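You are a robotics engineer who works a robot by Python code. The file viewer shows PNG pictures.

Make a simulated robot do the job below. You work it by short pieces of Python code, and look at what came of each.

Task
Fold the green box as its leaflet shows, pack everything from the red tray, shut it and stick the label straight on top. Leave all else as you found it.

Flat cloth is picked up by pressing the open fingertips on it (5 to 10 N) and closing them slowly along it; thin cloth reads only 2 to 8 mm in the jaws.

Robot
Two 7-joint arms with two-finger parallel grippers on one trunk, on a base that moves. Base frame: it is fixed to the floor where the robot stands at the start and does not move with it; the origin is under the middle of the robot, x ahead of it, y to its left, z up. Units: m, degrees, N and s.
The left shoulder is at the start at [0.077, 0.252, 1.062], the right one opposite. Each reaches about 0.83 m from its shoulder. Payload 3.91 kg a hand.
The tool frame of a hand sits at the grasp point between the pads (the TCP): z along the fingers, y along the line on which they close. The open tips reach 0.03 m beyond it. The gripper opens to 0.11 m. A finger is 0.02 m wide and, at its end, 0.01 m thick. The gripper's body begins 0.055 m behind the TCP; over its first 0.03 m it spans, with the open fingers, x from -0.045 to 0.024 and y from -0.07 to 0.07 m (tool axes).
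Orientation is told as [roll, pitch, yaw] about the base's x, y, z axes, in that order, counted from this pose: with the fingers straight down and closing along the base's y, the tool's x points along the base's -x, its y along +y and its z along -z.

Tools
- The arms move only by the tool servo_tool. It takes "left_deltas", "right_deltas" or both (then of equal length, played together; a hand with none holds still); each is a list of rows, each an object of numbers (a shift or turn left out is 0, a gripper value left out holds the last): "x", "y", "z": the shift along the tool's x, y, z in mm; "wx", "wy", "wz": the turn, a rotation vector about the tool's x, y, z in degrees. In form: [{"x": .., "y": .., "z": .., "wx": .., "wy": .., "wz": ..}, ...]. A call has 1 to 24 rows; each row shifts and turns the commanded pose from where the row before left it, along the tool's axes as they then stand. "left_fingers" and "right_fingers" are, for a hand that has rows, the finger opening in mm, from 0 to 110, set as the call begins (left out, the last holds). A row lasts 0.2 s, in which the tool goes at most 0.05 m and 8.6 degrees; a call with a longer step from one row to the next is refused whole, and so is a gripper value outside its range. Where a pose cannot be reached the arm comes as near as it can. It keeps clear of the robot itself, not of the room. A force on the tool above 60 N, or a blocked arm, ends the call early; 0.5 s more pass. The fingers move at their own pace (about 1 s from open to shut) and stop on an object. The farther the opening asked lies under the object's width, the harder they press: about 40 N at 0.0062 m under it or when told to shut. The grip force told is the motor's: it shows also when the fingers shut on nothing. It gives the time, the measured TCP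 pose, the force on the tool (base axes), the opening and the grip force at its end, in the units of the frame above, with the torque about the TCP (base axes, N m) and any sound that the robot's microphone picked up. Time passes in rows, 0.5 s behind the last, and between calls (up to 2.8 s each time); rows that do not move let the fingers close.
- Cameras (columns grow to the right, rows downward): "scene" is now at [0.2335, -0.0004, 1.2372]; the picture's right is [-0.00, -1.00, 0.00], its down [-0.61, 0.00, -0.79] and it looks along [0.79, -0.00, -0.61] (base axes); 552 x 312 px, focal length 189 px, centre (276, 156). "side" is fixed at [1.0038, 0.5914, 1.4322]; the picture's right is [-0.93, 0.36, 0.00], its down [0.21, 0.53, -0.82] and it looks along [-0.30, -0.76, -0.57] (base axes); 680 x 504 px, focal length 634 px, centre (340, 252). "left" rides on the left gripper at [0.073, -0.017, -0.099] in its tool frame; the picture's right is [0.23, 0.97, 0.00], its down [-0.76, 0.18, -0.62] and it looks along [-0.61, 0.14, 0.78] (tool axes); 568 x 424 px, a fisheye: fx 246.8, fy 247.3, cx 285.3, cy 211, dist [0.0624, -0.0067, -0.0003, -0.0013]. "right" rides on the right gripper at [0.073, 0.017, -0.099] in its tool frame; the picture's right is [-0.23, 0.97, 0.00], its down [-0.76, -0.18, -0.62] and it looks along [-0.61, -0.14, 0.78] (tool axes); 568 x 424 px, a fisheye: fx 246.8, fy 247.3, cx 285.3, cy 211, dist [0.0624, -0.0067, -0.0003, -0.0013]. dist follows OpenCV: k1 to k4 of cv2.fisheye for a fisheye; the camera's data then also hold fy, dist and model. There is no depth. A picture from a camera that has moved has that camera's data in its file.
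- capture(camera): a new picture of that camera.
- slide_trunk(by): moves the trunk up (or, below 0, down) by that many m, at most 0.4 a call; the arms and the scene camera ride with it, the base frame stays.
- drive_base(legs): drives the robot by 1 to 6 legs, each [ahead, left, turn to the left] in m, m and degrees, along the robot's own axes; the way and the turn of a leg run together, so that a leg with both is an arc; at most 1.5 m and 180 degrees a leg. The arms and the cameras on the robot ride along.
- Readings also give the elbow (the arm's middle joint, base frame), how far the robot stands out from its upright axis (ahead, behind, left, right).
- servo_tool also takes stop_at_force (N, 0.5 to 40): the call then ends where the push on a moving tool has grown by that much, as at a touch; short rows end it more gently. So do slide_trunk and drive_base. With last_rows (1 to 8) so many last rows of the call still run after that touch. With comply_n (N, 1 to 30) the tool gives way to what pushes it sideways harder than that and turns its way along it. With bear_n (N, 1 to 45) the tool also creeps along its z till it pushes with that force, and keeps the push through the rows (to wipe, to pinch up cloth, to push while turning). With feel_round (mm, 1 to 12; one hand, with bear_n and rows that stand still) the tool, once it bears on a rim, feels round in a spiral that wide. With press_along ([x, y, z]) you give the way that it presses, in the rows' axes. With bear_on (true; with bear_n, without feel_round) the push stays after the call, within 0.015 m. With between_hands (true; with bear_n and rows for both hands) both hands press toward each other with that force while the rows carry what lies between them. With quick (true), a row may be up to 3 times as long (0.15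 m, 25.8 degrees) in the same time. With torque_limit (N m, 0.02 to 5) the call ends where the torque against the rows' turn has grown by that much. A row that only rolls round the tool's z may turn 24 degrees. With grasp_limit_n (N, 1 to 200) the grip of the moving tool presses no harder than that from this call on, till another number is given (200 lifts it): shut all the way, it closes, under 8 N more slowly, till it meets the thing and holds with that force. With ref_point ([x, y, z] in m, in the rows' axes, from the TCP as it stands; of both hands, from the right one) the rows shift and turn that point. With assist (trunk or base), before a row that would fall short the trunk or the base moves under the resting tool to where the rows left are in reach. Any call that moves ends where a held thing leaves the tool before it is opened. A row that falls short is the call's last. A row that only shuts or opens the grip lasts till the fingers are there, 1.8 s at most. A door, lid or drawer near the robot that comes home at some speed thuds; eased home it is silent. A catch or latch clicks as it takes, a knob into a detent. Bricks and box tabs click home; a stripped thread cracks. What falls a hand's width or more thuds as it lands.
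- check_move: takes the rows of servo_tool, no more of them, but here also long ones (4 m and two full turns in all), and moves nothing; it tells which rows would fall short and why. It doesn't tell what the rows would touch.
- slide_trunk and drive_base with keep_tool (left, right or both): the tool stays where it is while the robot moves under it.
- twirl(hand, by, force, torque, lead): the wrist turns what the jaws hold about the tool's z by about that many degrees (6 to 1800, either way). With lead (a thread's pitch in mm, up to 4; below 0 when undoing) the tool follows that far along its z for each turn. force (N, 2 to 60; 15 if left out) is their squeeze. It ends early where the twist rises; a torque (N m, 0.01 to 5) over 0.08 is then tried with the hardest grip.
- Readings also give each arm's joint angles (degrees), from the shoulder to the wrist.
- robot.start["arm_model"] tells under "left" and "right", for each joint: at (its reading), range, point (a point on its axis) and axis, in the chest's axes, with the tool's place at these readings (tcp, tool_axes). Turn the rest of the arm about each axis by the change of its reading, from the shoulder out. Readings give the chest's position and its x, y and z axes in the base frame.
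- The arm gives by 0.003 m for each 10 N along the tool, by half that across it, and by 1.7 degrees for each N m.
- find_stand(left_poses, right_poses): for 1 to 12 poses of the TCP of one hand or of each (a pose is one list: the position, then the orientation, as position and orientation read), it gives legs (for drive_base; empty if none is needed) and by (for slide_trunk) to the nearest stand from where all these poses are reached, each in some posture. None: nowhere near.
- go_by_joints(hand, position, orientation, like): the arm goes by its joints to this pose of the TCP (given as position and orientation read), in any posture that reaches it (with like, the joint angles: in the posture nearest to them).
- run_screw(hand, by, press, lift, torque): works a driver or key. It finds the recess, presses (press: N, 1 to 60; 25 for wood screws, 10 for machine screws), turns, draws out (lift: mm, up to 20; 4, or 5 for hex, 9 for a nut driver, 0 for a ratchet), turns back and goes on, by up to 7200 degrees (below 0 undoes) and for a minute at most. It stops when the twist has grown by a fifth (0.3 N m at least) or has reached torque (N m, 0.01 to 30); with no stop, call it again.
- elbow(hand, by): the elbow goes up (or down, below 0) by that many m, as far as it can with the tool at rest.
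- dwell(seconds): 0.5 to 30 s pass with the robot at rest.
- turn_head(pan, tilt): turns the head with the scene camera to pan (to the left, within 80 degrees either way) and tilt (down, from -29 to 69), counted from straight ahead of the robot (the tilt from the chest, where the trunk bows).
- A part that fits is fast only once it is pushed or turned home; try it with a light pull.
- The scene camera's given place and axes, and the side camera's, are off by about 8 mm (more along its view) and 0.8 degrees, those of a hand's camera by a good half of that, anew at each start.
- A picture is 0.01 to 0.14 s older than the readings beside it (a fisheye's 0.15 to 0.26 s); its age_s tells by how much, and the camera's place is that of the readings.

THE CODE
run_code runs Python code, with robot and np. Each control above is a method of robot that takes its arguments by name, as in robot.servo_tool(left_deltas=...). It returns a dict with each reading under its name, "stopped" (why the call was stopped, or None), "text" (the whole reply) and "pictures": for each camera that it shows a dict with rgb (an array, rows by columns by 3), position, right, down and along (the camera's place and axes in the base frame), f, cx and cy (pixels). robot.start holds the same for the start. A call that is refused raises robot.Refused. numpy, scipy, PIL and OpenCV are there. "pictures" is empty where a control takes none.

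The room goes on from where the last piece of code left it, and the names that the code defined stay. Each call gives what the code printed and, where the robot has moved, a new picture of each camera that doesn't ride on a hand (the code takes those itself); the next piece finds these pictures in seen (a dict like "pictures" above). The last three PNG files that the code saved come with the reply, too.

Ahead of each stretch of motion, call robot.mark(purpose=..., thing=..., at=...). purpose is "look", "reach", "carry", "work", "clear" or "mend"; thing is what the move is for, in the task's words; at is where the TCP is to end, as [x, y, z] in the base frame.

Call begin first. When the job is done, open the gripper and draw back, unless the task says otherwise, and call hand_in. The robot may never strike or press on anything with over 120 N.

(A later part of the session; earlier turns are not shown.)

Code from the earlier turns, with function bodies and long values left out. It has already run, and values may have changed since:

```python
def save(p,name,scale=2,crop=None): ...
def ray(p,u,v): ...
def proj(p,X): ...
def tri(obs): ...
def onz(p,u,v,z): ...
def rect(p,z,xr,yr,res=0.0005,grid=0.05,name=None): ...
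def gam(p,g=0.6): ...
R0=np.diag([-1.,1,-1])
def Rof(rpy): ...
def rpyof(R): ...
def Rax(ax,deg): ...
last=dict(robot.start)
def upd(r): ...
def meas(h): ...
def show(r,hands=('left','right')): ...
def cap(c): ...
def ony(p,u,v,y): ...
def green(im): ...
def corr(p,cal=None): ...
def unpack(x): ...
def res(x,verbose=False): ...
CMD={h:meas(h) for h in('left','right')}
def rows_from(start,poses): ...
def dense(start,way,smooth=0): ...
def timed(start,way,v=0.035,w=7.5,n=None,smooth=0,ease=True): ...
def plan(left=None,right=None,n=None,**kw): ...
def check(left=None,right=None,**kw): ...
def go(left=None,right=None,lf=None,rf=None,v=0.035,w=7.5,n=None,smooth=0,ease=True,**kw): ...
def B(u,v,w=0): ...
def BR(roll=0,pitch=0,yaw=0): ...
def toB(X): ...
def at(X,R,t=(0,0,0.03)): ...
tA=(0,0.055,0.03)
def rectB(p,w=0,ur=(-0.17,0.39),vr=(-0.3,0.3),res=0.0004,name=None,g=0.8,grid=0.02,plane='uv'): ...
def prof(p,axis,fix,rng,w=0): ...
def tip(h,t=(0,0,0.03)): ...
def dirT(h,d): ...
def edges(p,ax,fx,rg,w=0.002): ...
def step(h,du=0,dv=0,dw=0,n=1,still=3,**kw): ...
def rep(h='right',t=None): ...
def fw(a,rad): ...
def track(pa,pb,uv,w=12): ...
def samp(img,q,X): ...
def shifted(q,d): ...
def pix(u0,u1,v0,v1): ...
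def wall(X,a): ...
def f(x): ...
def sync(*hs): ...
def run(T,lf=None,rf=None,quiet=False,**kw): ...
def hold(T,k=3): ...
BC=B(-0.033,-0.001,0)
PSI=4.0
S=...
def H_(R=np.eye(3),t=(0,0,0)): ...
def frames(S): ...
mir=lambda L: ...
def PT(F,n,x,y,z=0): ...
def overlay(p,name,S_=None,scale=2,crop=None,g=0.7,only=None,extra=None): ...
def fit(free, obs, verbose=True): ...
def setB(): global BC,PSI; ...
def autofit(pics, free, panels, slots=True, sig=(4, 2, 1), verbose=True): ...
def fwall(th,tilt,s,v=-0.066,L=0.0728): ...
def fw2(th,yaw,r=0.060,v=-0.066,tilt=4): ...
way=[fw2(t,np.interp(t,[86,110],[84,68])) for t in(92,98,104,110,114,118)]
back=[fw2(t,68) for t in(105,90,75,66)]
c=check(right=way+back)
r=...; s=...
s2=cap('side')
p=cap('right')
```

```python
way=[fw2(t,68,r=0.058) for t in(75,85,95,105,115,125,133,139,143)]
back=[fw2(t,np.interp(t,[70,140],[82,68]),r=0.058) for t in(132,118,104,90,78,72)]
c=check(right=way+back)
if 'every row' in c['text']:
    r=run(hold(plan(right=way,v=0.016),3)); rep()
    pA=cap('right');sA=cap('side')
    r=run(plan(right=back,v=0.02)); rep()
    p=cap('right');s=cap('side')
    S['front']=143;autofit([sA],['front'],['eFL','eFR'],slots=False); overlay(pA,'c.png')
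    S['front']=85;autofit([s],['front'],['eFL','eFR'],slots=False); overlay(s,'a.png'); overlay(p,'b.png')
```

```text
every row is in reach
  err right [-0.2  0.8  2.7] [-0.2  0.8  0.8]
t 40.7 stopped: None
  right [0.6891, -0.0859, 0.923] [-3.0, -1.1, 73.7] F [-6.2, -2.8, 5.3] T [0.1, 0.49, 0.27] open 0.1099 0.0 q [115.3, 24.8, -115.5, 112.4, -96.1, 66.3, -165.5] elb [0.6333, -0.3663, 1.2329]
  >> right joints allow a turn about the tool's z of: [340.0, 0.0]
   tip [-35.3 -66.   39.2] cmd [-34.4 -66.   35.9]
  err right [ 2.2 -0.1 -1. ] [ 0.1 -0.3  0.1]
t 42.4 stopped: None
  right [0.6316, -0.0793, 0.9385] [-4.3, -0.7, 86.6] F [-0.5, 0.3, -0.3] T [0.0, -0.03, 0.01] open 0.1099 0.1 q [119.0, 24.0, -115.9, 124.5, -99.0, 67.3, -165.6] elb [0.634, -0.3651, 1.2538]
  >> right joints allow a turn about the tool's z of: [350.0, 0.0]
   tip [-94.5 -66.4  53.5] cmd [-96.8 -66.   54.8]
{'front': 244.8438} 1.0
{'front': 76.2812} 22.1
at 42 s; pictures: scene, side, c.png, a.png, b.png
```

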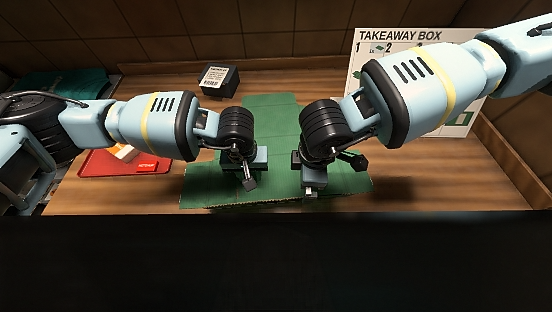

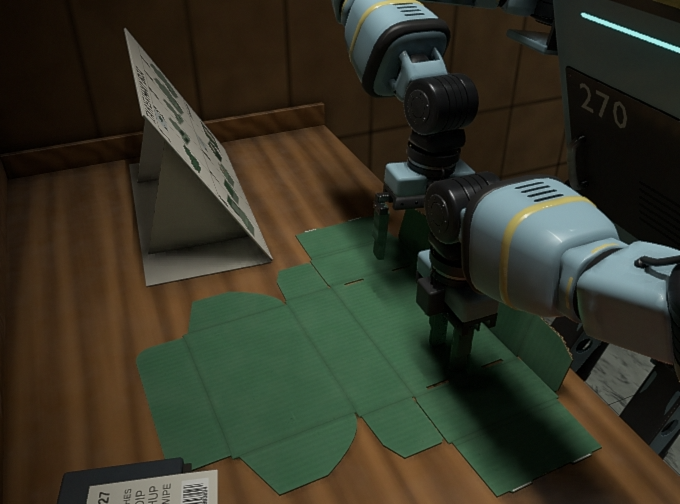

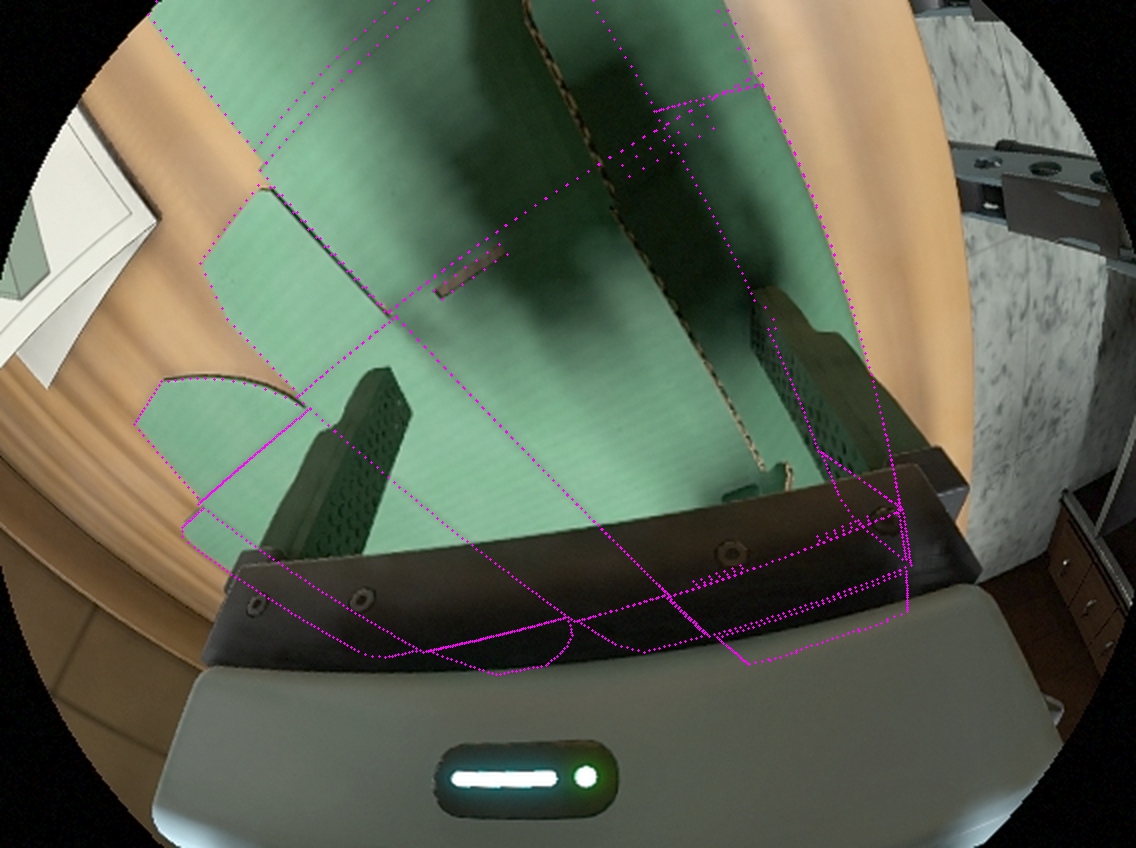

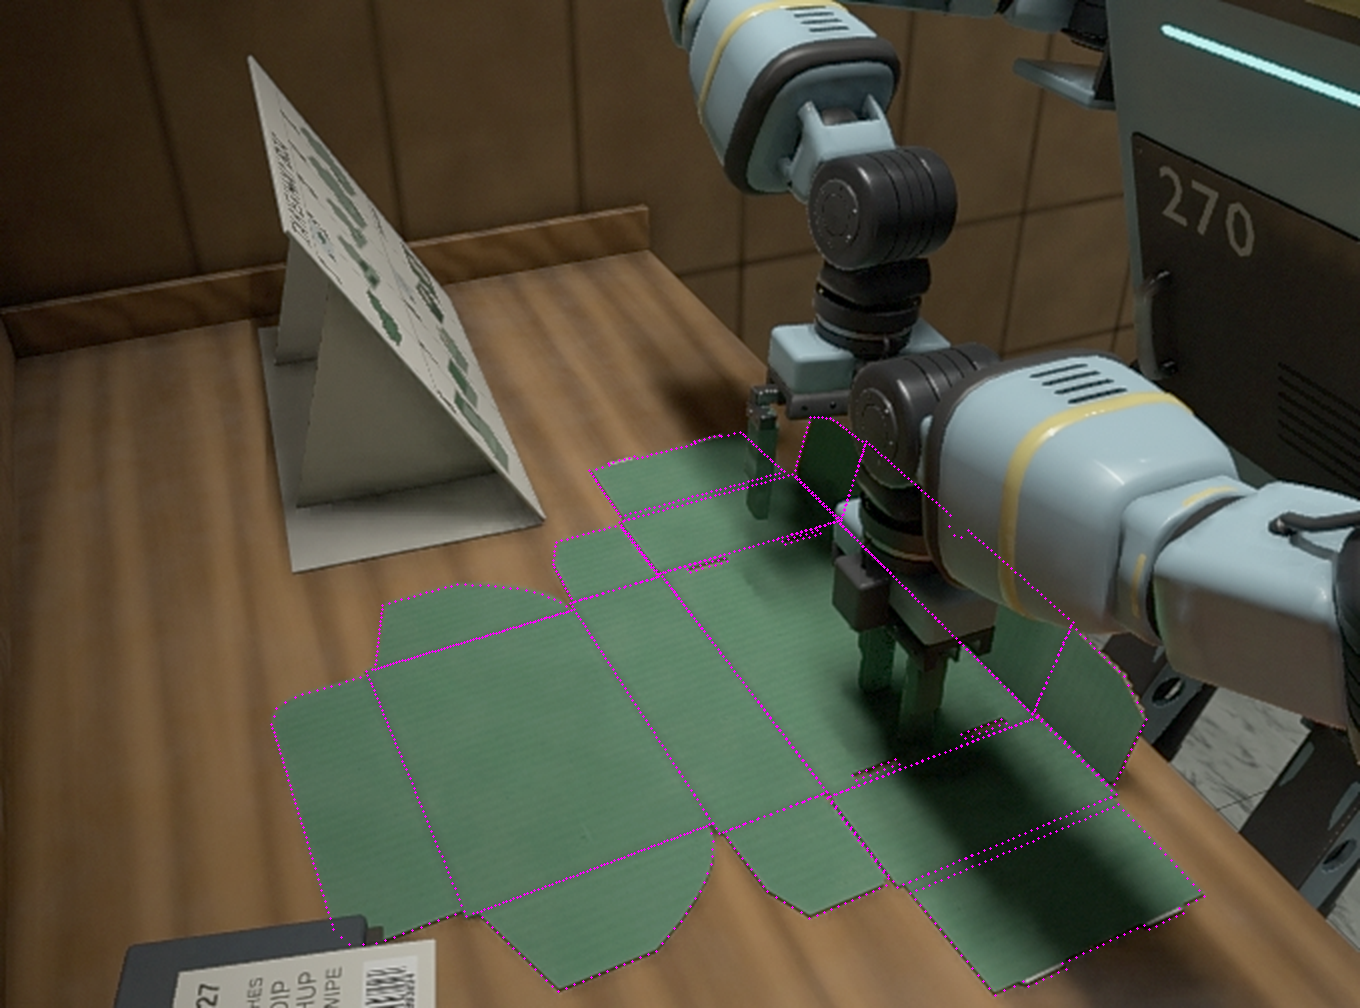

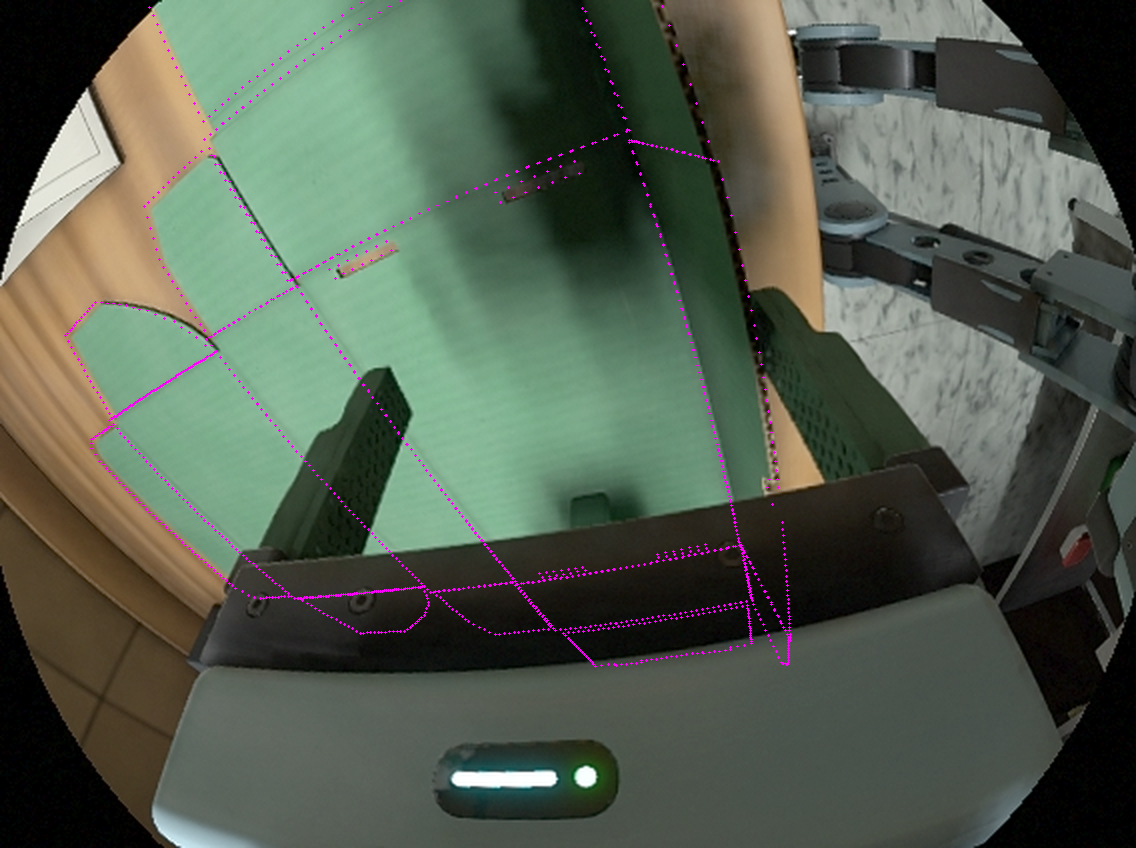

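```python
r=upd(robot.dwell(seconds=0.8)); show(r,('right',))
way=[fw2(62,82,r=0.056),fw2(50,82,r=0.056)]
r=run(hold(plan(right=way,v=0.012),4)); rep()
p=cap('right');s=cap('side')
S['front']=70;autofit([s],['front'],['eFL','eFR'],slots=False); overlay(p,'b.png')
S['front']=138; overlay(pA,'c.png'); S['front']=70;autofit([s],['front'],['eFL','eFR'],slots=False)
```

```text
t 43.2 stopped: None
  right [0.6316, -0.0792, 0.9386] [-4.2, -0.7, 86.6] F [0.0, -0.3, -0.4] T [0.02, 0.03, 0.02] open 0.1099 0.0 q [118.9, 24.0, -115.9, 124.4, -98.8, 67.3, -165.7] elb [0.634, -0.3651, 1.2538]
  err right [ 2.2 -0.3 -1.6] [ 0.  -0.1  0.3]
t 44.4 stopped: None
  right [0.614, -0.0806, 0.9253] [-4.1, -0.6, 87.2] F [0.6, -1.2, 0.3] T [0.03, 0.01, 0.03] open 0.1099 0.1 q [117.4, 23.6, -117.1, 127.1, -102.4, 67.1, -162.1] elb [0.6354, -0.3632, 1.2416]
  >> right joints allow a turn about the tool's z of: [350.0, -10.0]
   tip [-112.4  -66.8   40.4] cmd [-114.6  -66.    42.1]
{'front': 70.875} 18.9
{'front': 70.875} 18.9
at 44 s; pictures: scene, side, b.png, c.png
```

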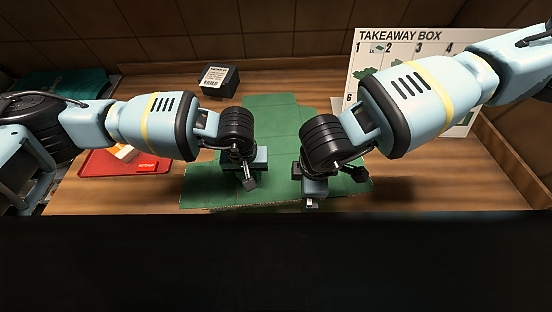

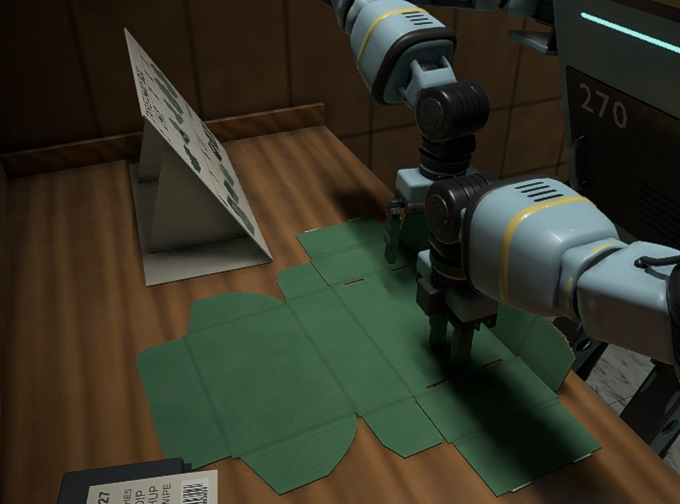

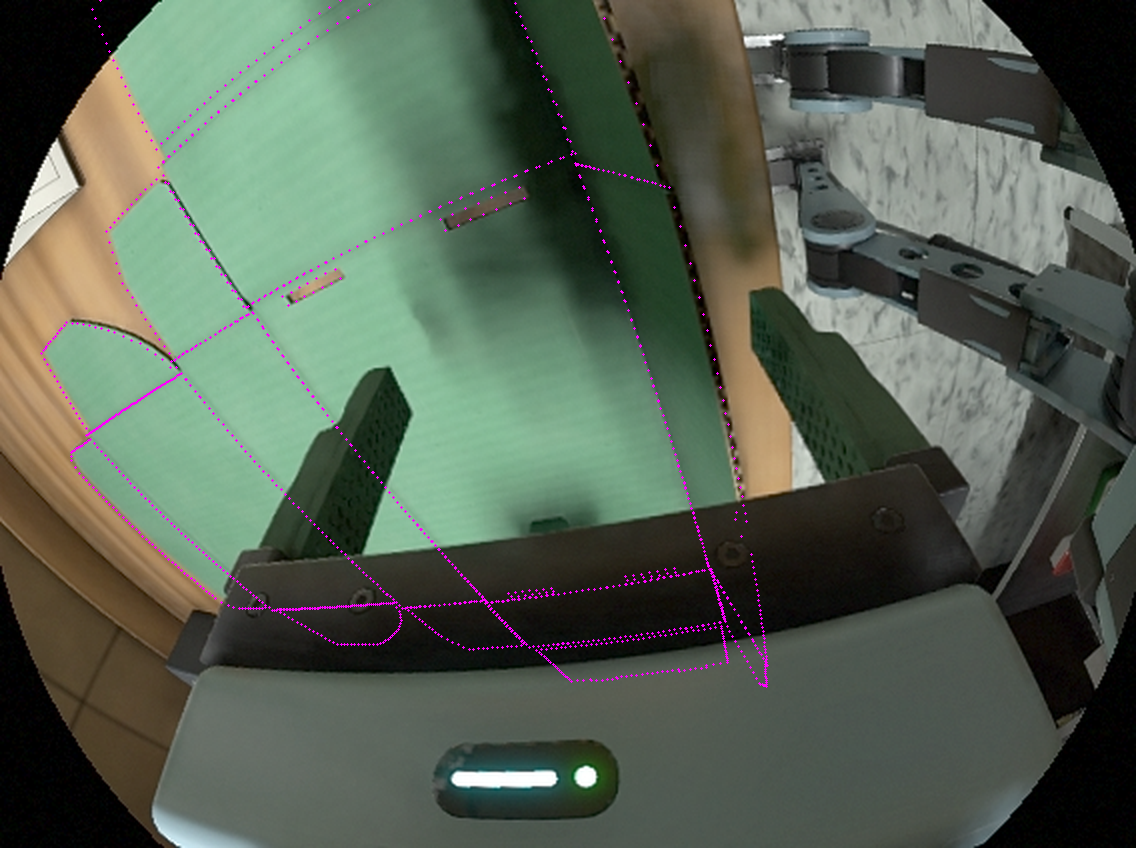

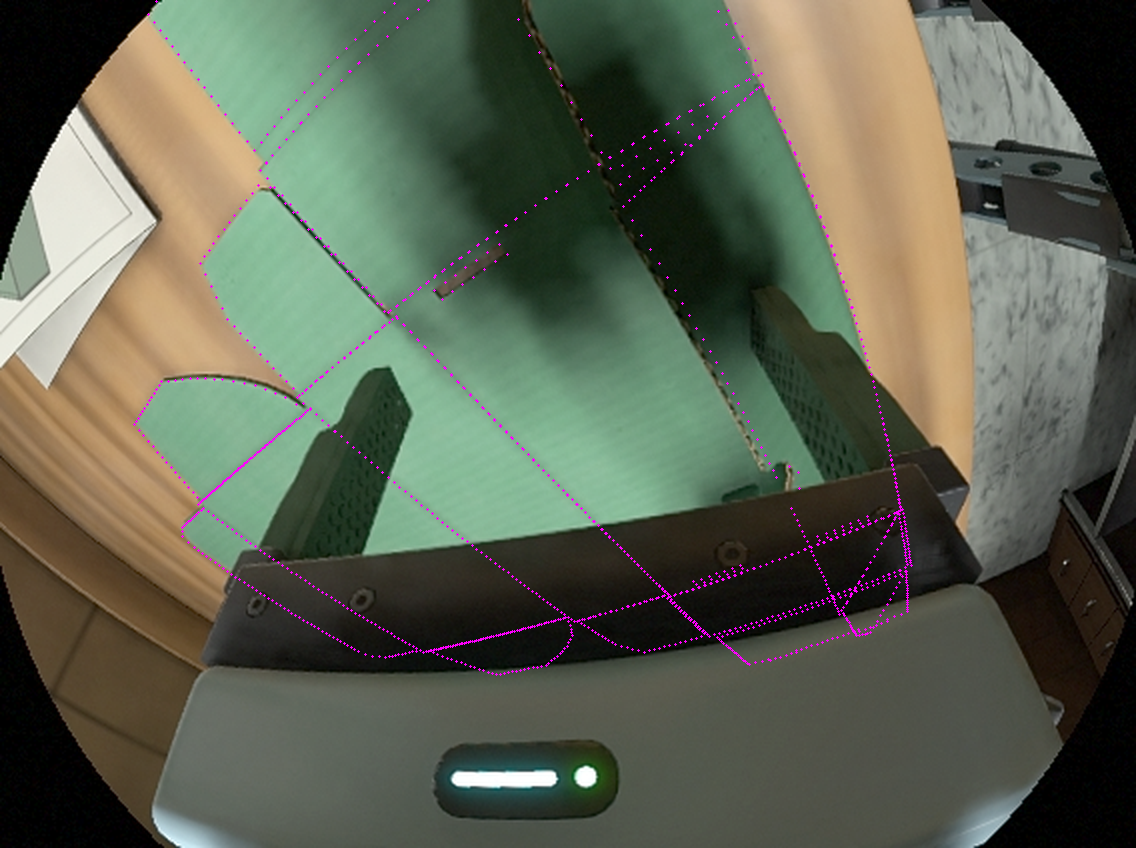

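```python
S['front']=71
def HB(u,v,w,R,t=(0,0,0.03)): return at(B(u/1000,v/1000,w/1000),R,t)
def gripfront(v,tilt,a=30,yaw=90):
    t=np.radians(tilt); th=np.radians(S['front'])
    # hand axis through the wall's line at 52 mm up the wall
    c=np.array([-76.3-52*np.cos(th),52*np.sin(th)]); tp=c-(52-a)*np.array([-np.sin(t),np.cos(t)])
    return HB(tp[0],v,tp[1],BR(0,-tilt,yaw))
G1=gripfront(-22,15)
RL45=BR(-45,0,0); print(RL45[:,2])
Lpre=HB(220,222,30,RL45)
wayL=[HB(10,78,45,BR()),HB(110,160,85,BR(-22,0,0)),HB(205,220,60,RL45),Lpre]
wayR=[(CMD['right'][0]*0.3+G1[0]*0.7+[0,-0.02,0],BR(0,-11,87)),G1]
c=check(left=wayL,right=[wayR[0],wayR[0],G1,G1])
if 'every row' in c['text']:
    robot.mark(purpose='reach',thing='green box: front wall as a handle, and the lid flap',at=list(Lpre[0]))
    r=go(left=wayL,right=wayR,lf=0,rf=92,v=0.035,smooth=10)
    p=cap('right');pl=cap('left');s=cap('side')
    autofit([s],['x','y','psi'],['tuck','flapR','eBR','inR'])
    overlay(p,'b.png');overlay(pl,'c.png');overlay(s,'a.png')
```

```text
[ 0.0595 -0.7046 -0.7071]
every row is in reach
  err left [-1.   1.7 -7.7] [-0.2  0.7 -0.4]
  err right [ 1.4 -1.  -0.6] [-0.1 -0.1  0.2]
t 47.2 stopped: None
  left [0.8654, 0.261, 0.8945] [-45.1, 0.7, 4.4] F [-0.9, 0.0, -0.4] T [-0.04, 0.01, 0.0] open 0.0001 31.2 q [81.8, 42.5, -73.9, 60.9, -59.9, 67.3, -172.3] elb [0.5623, 0.4587, 1.0982]
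  right [0.576, -0.0326, 0.9073] [-15.1, 0.1, 95.0] F [0.3, 0.3, -0.5] T [0.01, 0.06, -0.01] open 0.0918 0.1 q [113.3, 10.1, -118.9, 131.0, -119.3, 73.6, -147.3] elb [0.6538, -0.2854, 1.2209]
  >> left joints allow a turn about the tool's z of: [0.0, -360.0]
  >> right joints allow a turn about the tool's z of: [350.0, -40.0]
{'x': 0.6674, 'y': -0.001, 'psi': 4.7956} 168.4
at 47 s; pictures: scene, side, b.png, c.png, a.png
```

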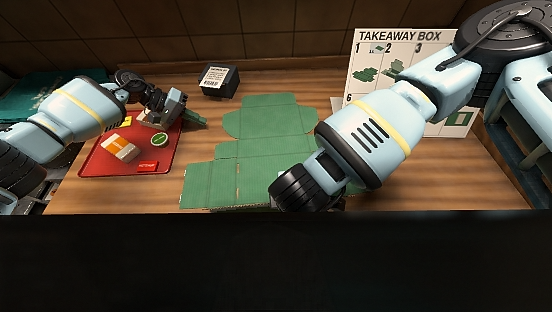

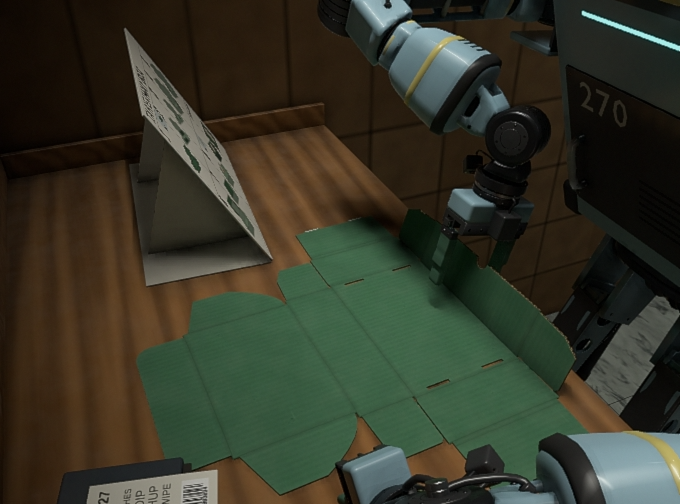

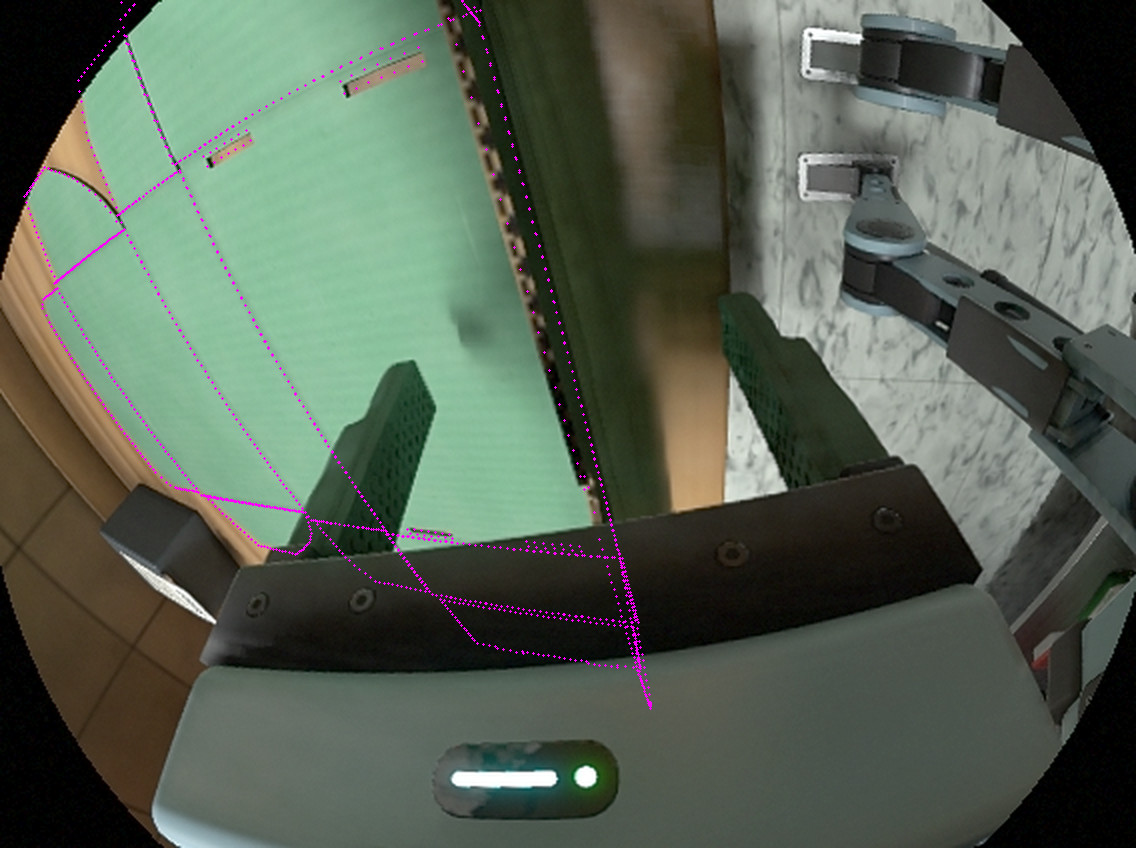

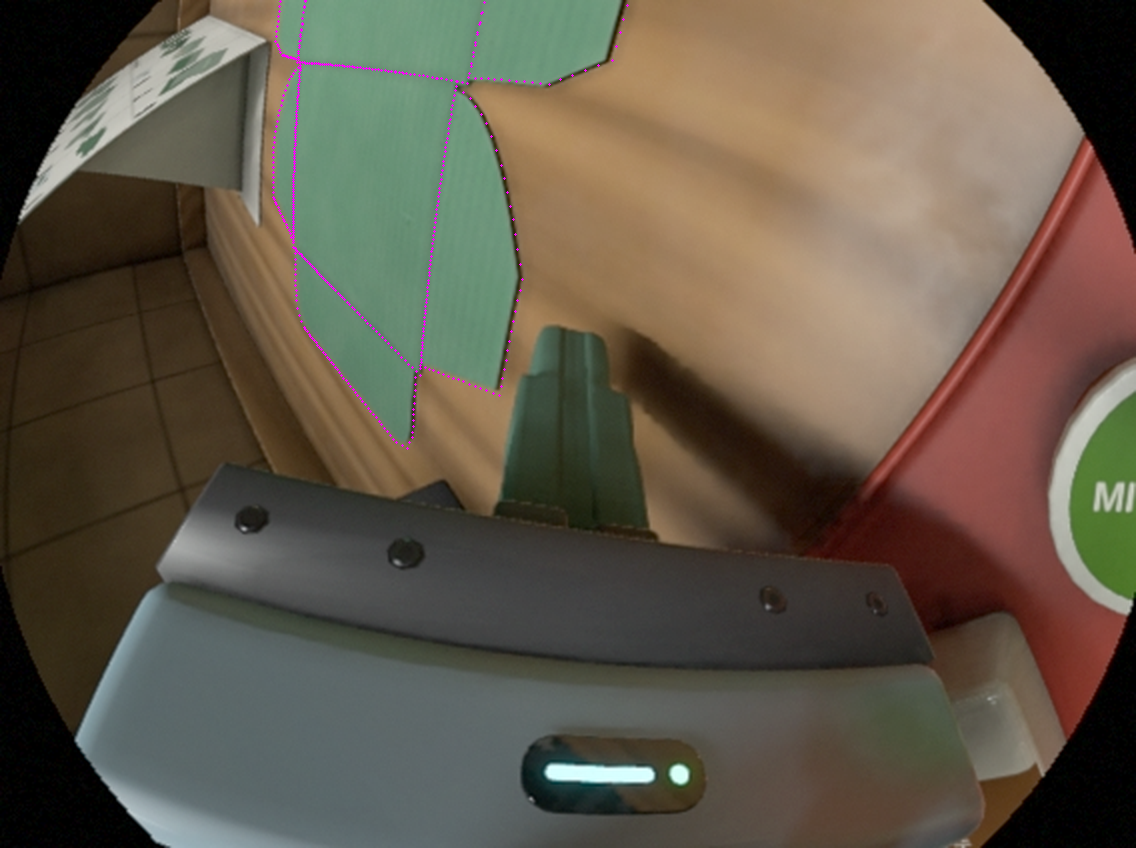

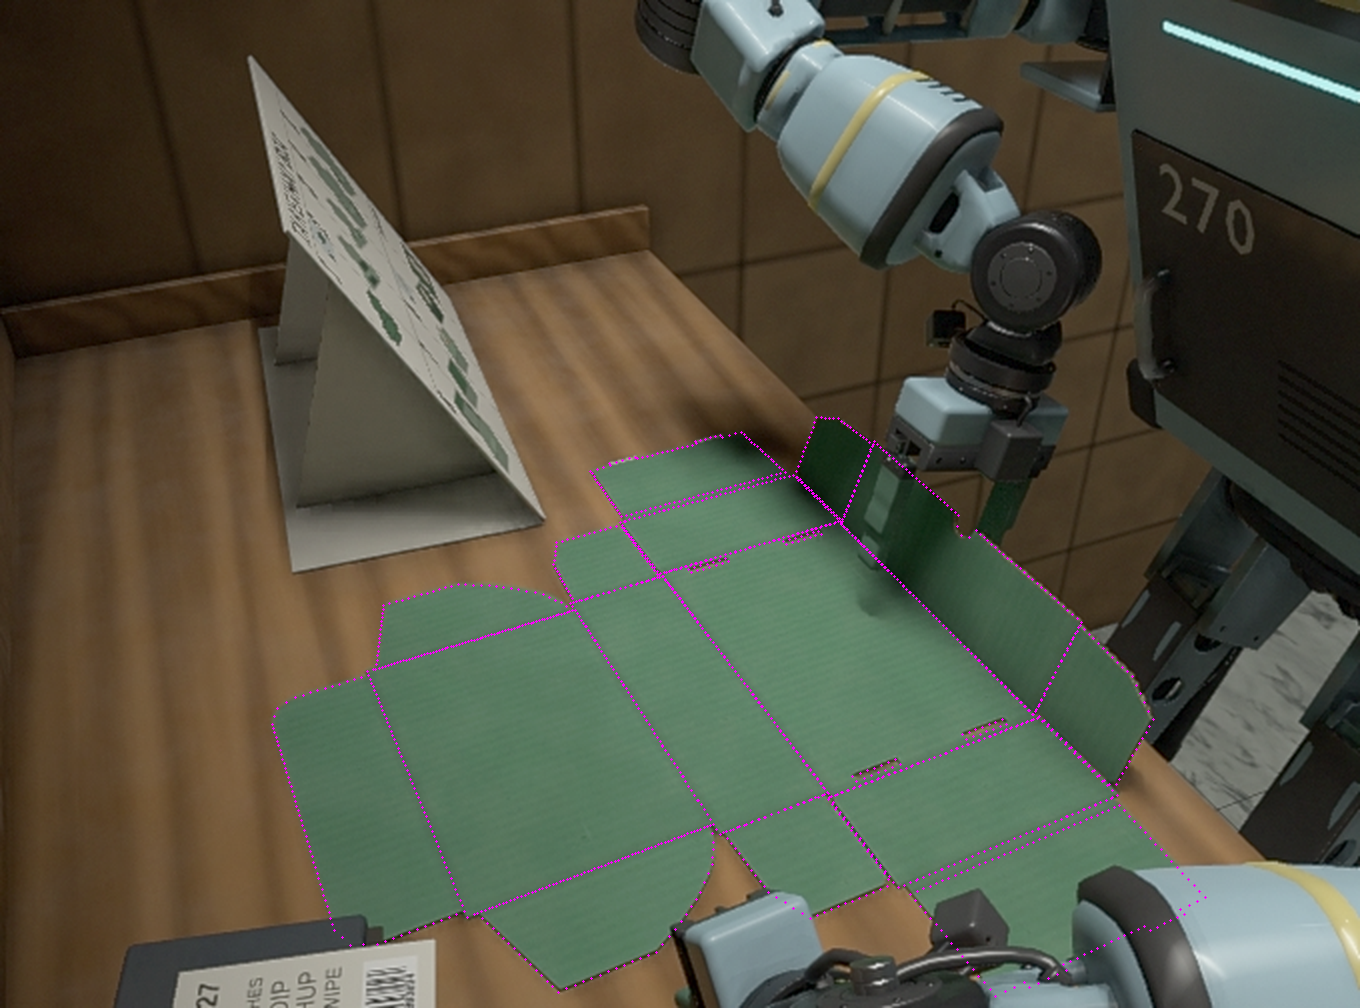

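```python
sync('left'); setB()
S0=dict(S)
def rod(tau,spin,yaw=0,sg=1):
    # fingers point inward (toward the box's middle) and down; tau from the vertical; spin 90 = camera on top
    return Rax([0,0,1],PSI+yaw)@Rax([1,0,0],-sg*tau)@Rax([0,0,1],sg*spin)@R0
def lidpt(th,lead,a,off):
    t=np.radians(th);l=np.radians(th+lead)
    return 76.3+72.4*np.cos(t)+a*np.cos(l)+off*np.sin(l), 72.4*np.sin(t)+a*np.sin(l)-off*np.cos(l)
for spin in(45,90):
    way=[HB(220,222,24,rod(45,spin)),HB(225,160,22,rod(48,spin))]
    for th,lead,a,tau,v in[(25,10,55,68,135),(50,17,45,74,125),(80,15,40,76,122),(100,10,35,76,122),(122,0,30,74,122)]:
        u,w=lidpt(th,lead,a,12); way.append(HB(u,v,w,rod(tau,spin)))
    print(spin,end=' ');check(left=way)
```

```text
45 every row is in reach
90 every row is in reach
at 47 s; pictures: scene, side
```

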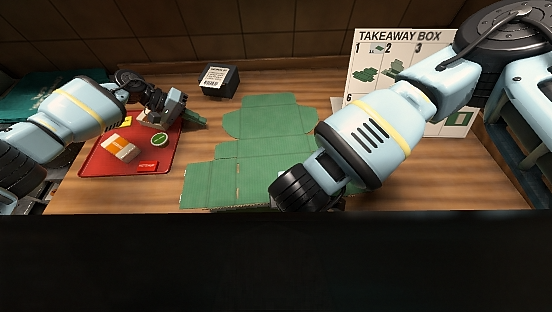

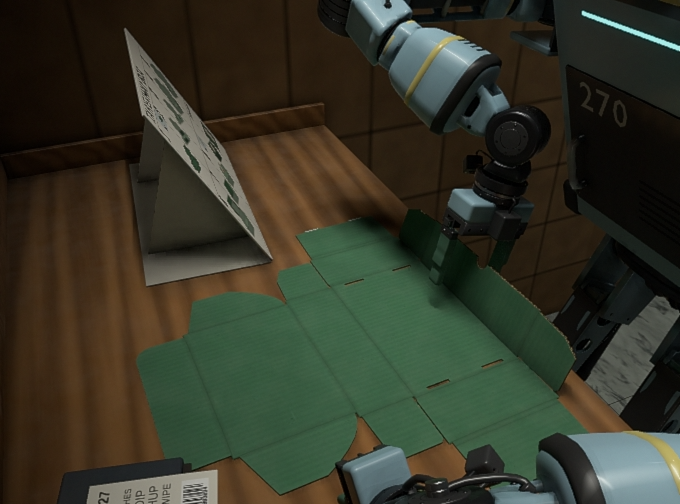

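```python
robot.mark(purpose='work',thing='green box: tip the blank up by its front wall',at=list(CMD['right'][0]+[0,0.02,0.035]))
r=run({'right':[CMD['right']]},rf=0)
def moved(pose,piv,Rw,d): return (piv+Rw@(pose[0]-piv)+d,Rw@pose[1])
G0=CMD['right']; piv=B(-0.0763,0,0); Ru=Rax([0,0,1],PSI)@[1,0,0]
dsh=Rax([0,0,1],PSI)@[0,0.022,0]
Gflat=moved(G0,piv,Rax([0,0,1],-2.8),dsh)
Gup=moved(G0,piv,Rax([0,0,1],-2.8)@Rax(Ru,10),dsh+[0,0,0.037])
Lw=HB(224,218,24,rod(47,90))
c=check(left=[Lw],right=[Gup])
if 'every row' in c['text']:
    r=go(left=[Lw],right=[Gup])
    pl=cap('left');s=cap('side');p=cap('right')
    save(gam(pl),'a.png',2);save(gam(s),'b.png',2)
```

```text
err right [ 1.1  0.4 -1. ] [-0.1 -0.3  0.2]
t 48.4 stopped: None
  right [0.5757, -0.0312, 0.9069] [-15.3, 0.1, 95.0] F [1.8, -0.1, 2.1] T [0.01, -0.08, -0.03] open 0.0024 40.0 q [113.4, 10.1, -118.8, 131.1, -119.3, 73.6, -147.2] elb [0.6501, -0.2855, 1.2236]
  >> right joints allow a turn about the tool's z of: [350.0, -40.0]
every row is in reach
  err left [-0.1 -0.8  0.1] [0.3 0.  0.1]
  err right [ 1.2  0.1 -2. ] [-0.5 -0.4  0.5]
t 52.0 stopped: None
  left [0.8705, 0.256, 0.8956] [0.0, 46.7, 94.9] F [-0.5, -0.6, -0.1] T [0.0, 0.02, 0.03] open 0.0001 31.2 q [86.8, 42.4, -84.2, 59.5, -50.3, 63.2, -86.5] elb [0.5701, 0.4512, 1.1139]
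  right [0.5731, -0.0182, 0.9381] [-15.4, -9.5, 92.6] F [0.2, 0.1, -0.5] T [-0.21, -0.03, 0.03] open 0.0024 40.0 q [114.2, 14.8, -114.2, 135.4, -121.7, 70.5, -143.3] elb [0.6497, -0.3086, 1.2303]
  >> left joints allow a turn about the tool's z of: [90.0, -280.0]
  >> right joints allow a turn about the tool's z of: [350.0, -60.0]
at 52 s; pictures: scene, side, a.png, b.png
```

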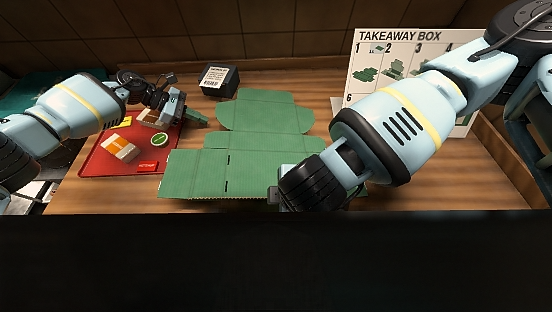

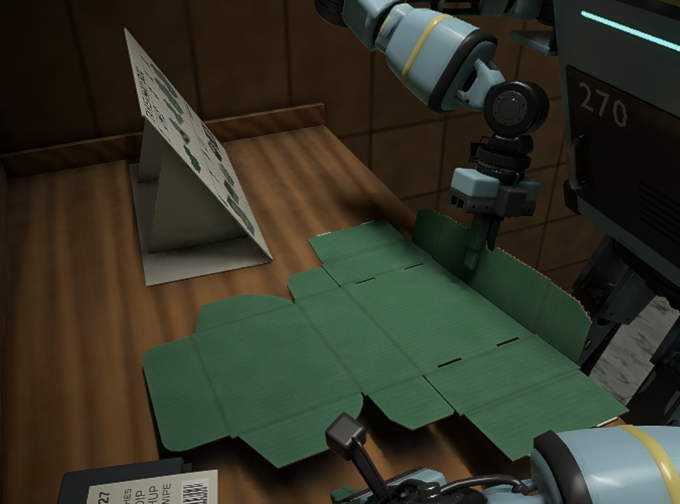

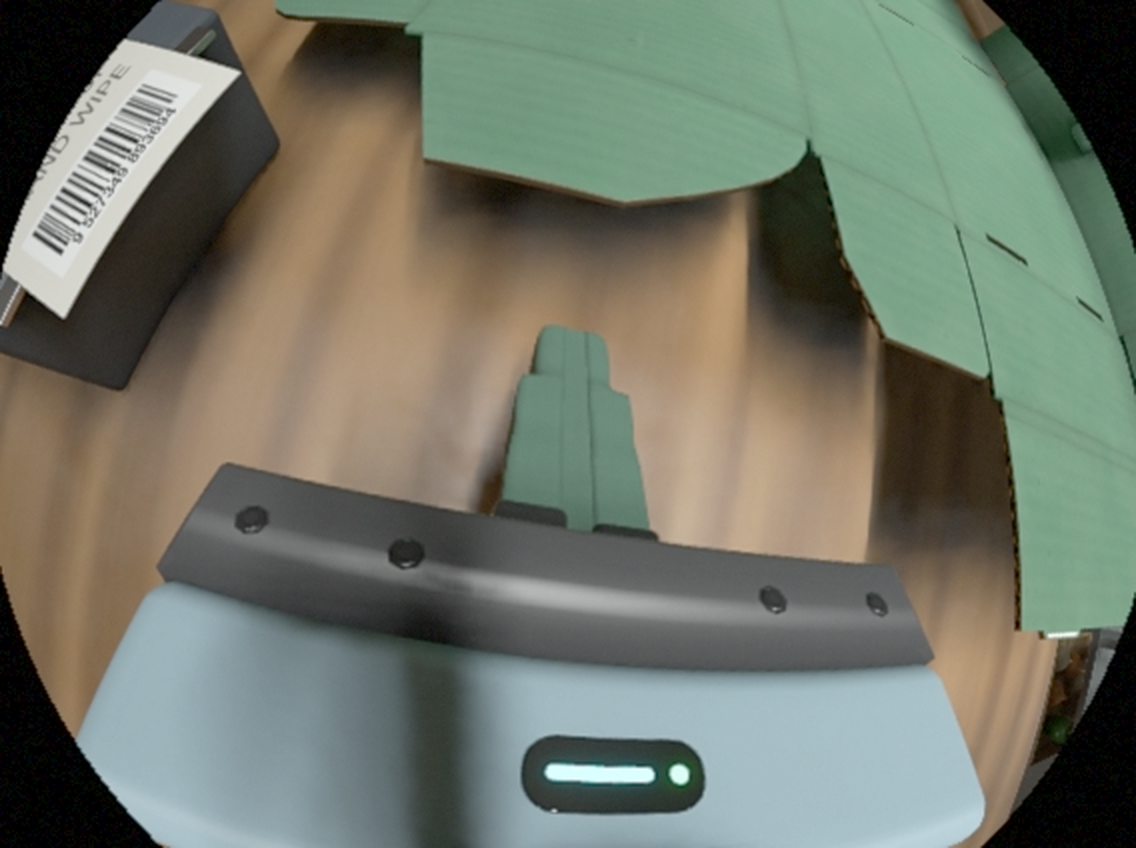

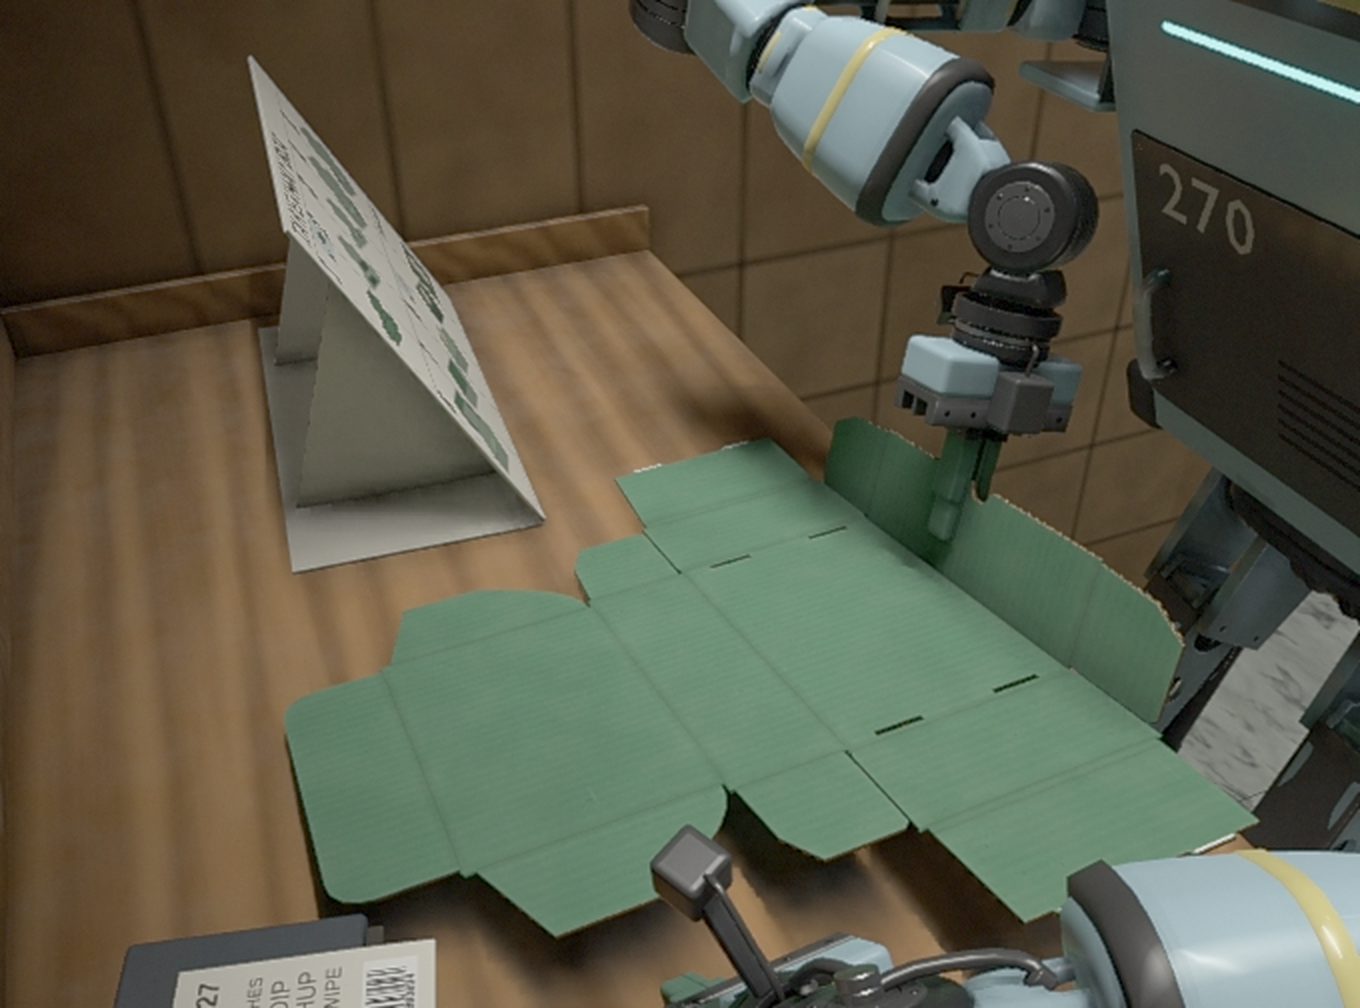

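```python
def T2(*obs):
    X,e=tri([(corr(p),u-(0.5 if p.get('model')=='fisheye' else 0),v-(0.5 if p.get('model')=='fisheye' else 0)) for p,u,v in obs]); return (toB(X)*1000).round(1),e
print(T2((pl,425/2,158/2),(s,556/2,937/2)))
print(T2((pl,882/2,339/2),(s,824/2,859/2)))
print(T2((pl,1018/2,630/2),(s,1027/2,920/2)))
print(tip('left'))
```

```text
(array([271.9, 184.6,  60.6]), [0.0003, 0.0003])
(array([129.5, 195.3,  51.4]), [0.0013, 0.0013])
(array([ 72.9, 282.2,  71.6]), [0.0021, 0.0021])
[223.9 217.3  24. ]
at 52 s; pictures: none, as the robot has not moved
```

```python
# new flat pose of the blank
c0=moved((BC,np.eye(3)),piv,Rax([0,0,1],-2.8),dsh)[0]; S.update(x=c0[0],y=c0[1],psi=PSI-2.8); setB()
L1=HB(224,150,24,rod(55,90)); L2=HB(220,128,30,rod(60,90))
TL=timed(CMD['left'],[L1,L2],v=0.02,smooth=4); TR=timed(CMD['right'],[(Gflat[0]+[0,0,0.001],Gflat[1])],v=0.012,w=3)
k=len(TL)-1
T={'left':TL+[TL[-1]]*(len(TR)-1),'right':[CMD['right']]*k+TR}
Rp=HB(-74,-22,4,BR(0,1.5,88))
c=check(left=[L1,L2,L2],right=[CMD['right'],Gflat,Rp])
if 'every row' in c['text']:
    robot.mark(purpose='reach',thing='green box: under the lid flap',at=list(L2[0]))
    r=run(T)
    robot.mark(purpose='work',thing='green box: hold the base down',at=list(Rp[0]))
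    TR=[CMD['right']]*2+timed(CMD['right'],[Rp],v=0.008,w=4)
    r=run({'right':TR},rf=60)
    pl=cap('left');s=cap('side');p=cap('right')
    save(gam(pl),'a.png',2);overlay(s,'b.png');overlay(p,'c.png')
```

```text
every row is in reach
  err left [0.2 0.4 0.5] [ 0.  -0.1 -0. ]
  err right [ 1.3 -0.6 -1.4] [-0.2 -0.4 -0. ]
t 54.1 stopped: None
  left [0.8805, 0.1791, 0.8965] [-0.2, 60.0, 91.8] F [-1.3, 1.0, -1.3] T [-0.05, -0.05, 0.01] open 0.0001 30.6 q [81.5, 33.2, -77.1, 52.1, -42.9, 64.7, -93.8] elb [0.5876, 0.4106, 1.0803]
  right [0.5729, -0.0094, 0.9075] [-15.4, 0.2, 92.0] F [0.1, -1.7, 0.6] T [0.11, -0.13, -0.47] open 0.0024 39.6 q [112.2, 5.8, -116.8, 128.0, -117.3, 75.8, -143.5] elb [0.655, -0.2593, 1.2205]
  >> left joints allow a turn about the tool's z of: [80.0, -290.0]
  >> right joints allow a turn about the tool's z of: [340.0, -40.0]
  err right [-0.4 -0.8  1.4] [-0.  -0.5  0.3]
t 56.7 stopped: None
  right [0.593, -0.0082, 0.8864] [1.0, 0.1, 90.3] F [-3.7, -1.7, 7.7] T [-0.07, -0.24, -0.07] open 0.0593 0.1 q [109.4, 10.2, -115.1, 115.7, -99.3, 67.0, -163.4] elb [0.6552, -0.2851, 1.2009]
  >> right joints allow a turn about the tool's z of: [350.0, -10.0]
at 57 s; pictures: scene, side, a.png, b.png, c.png
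```

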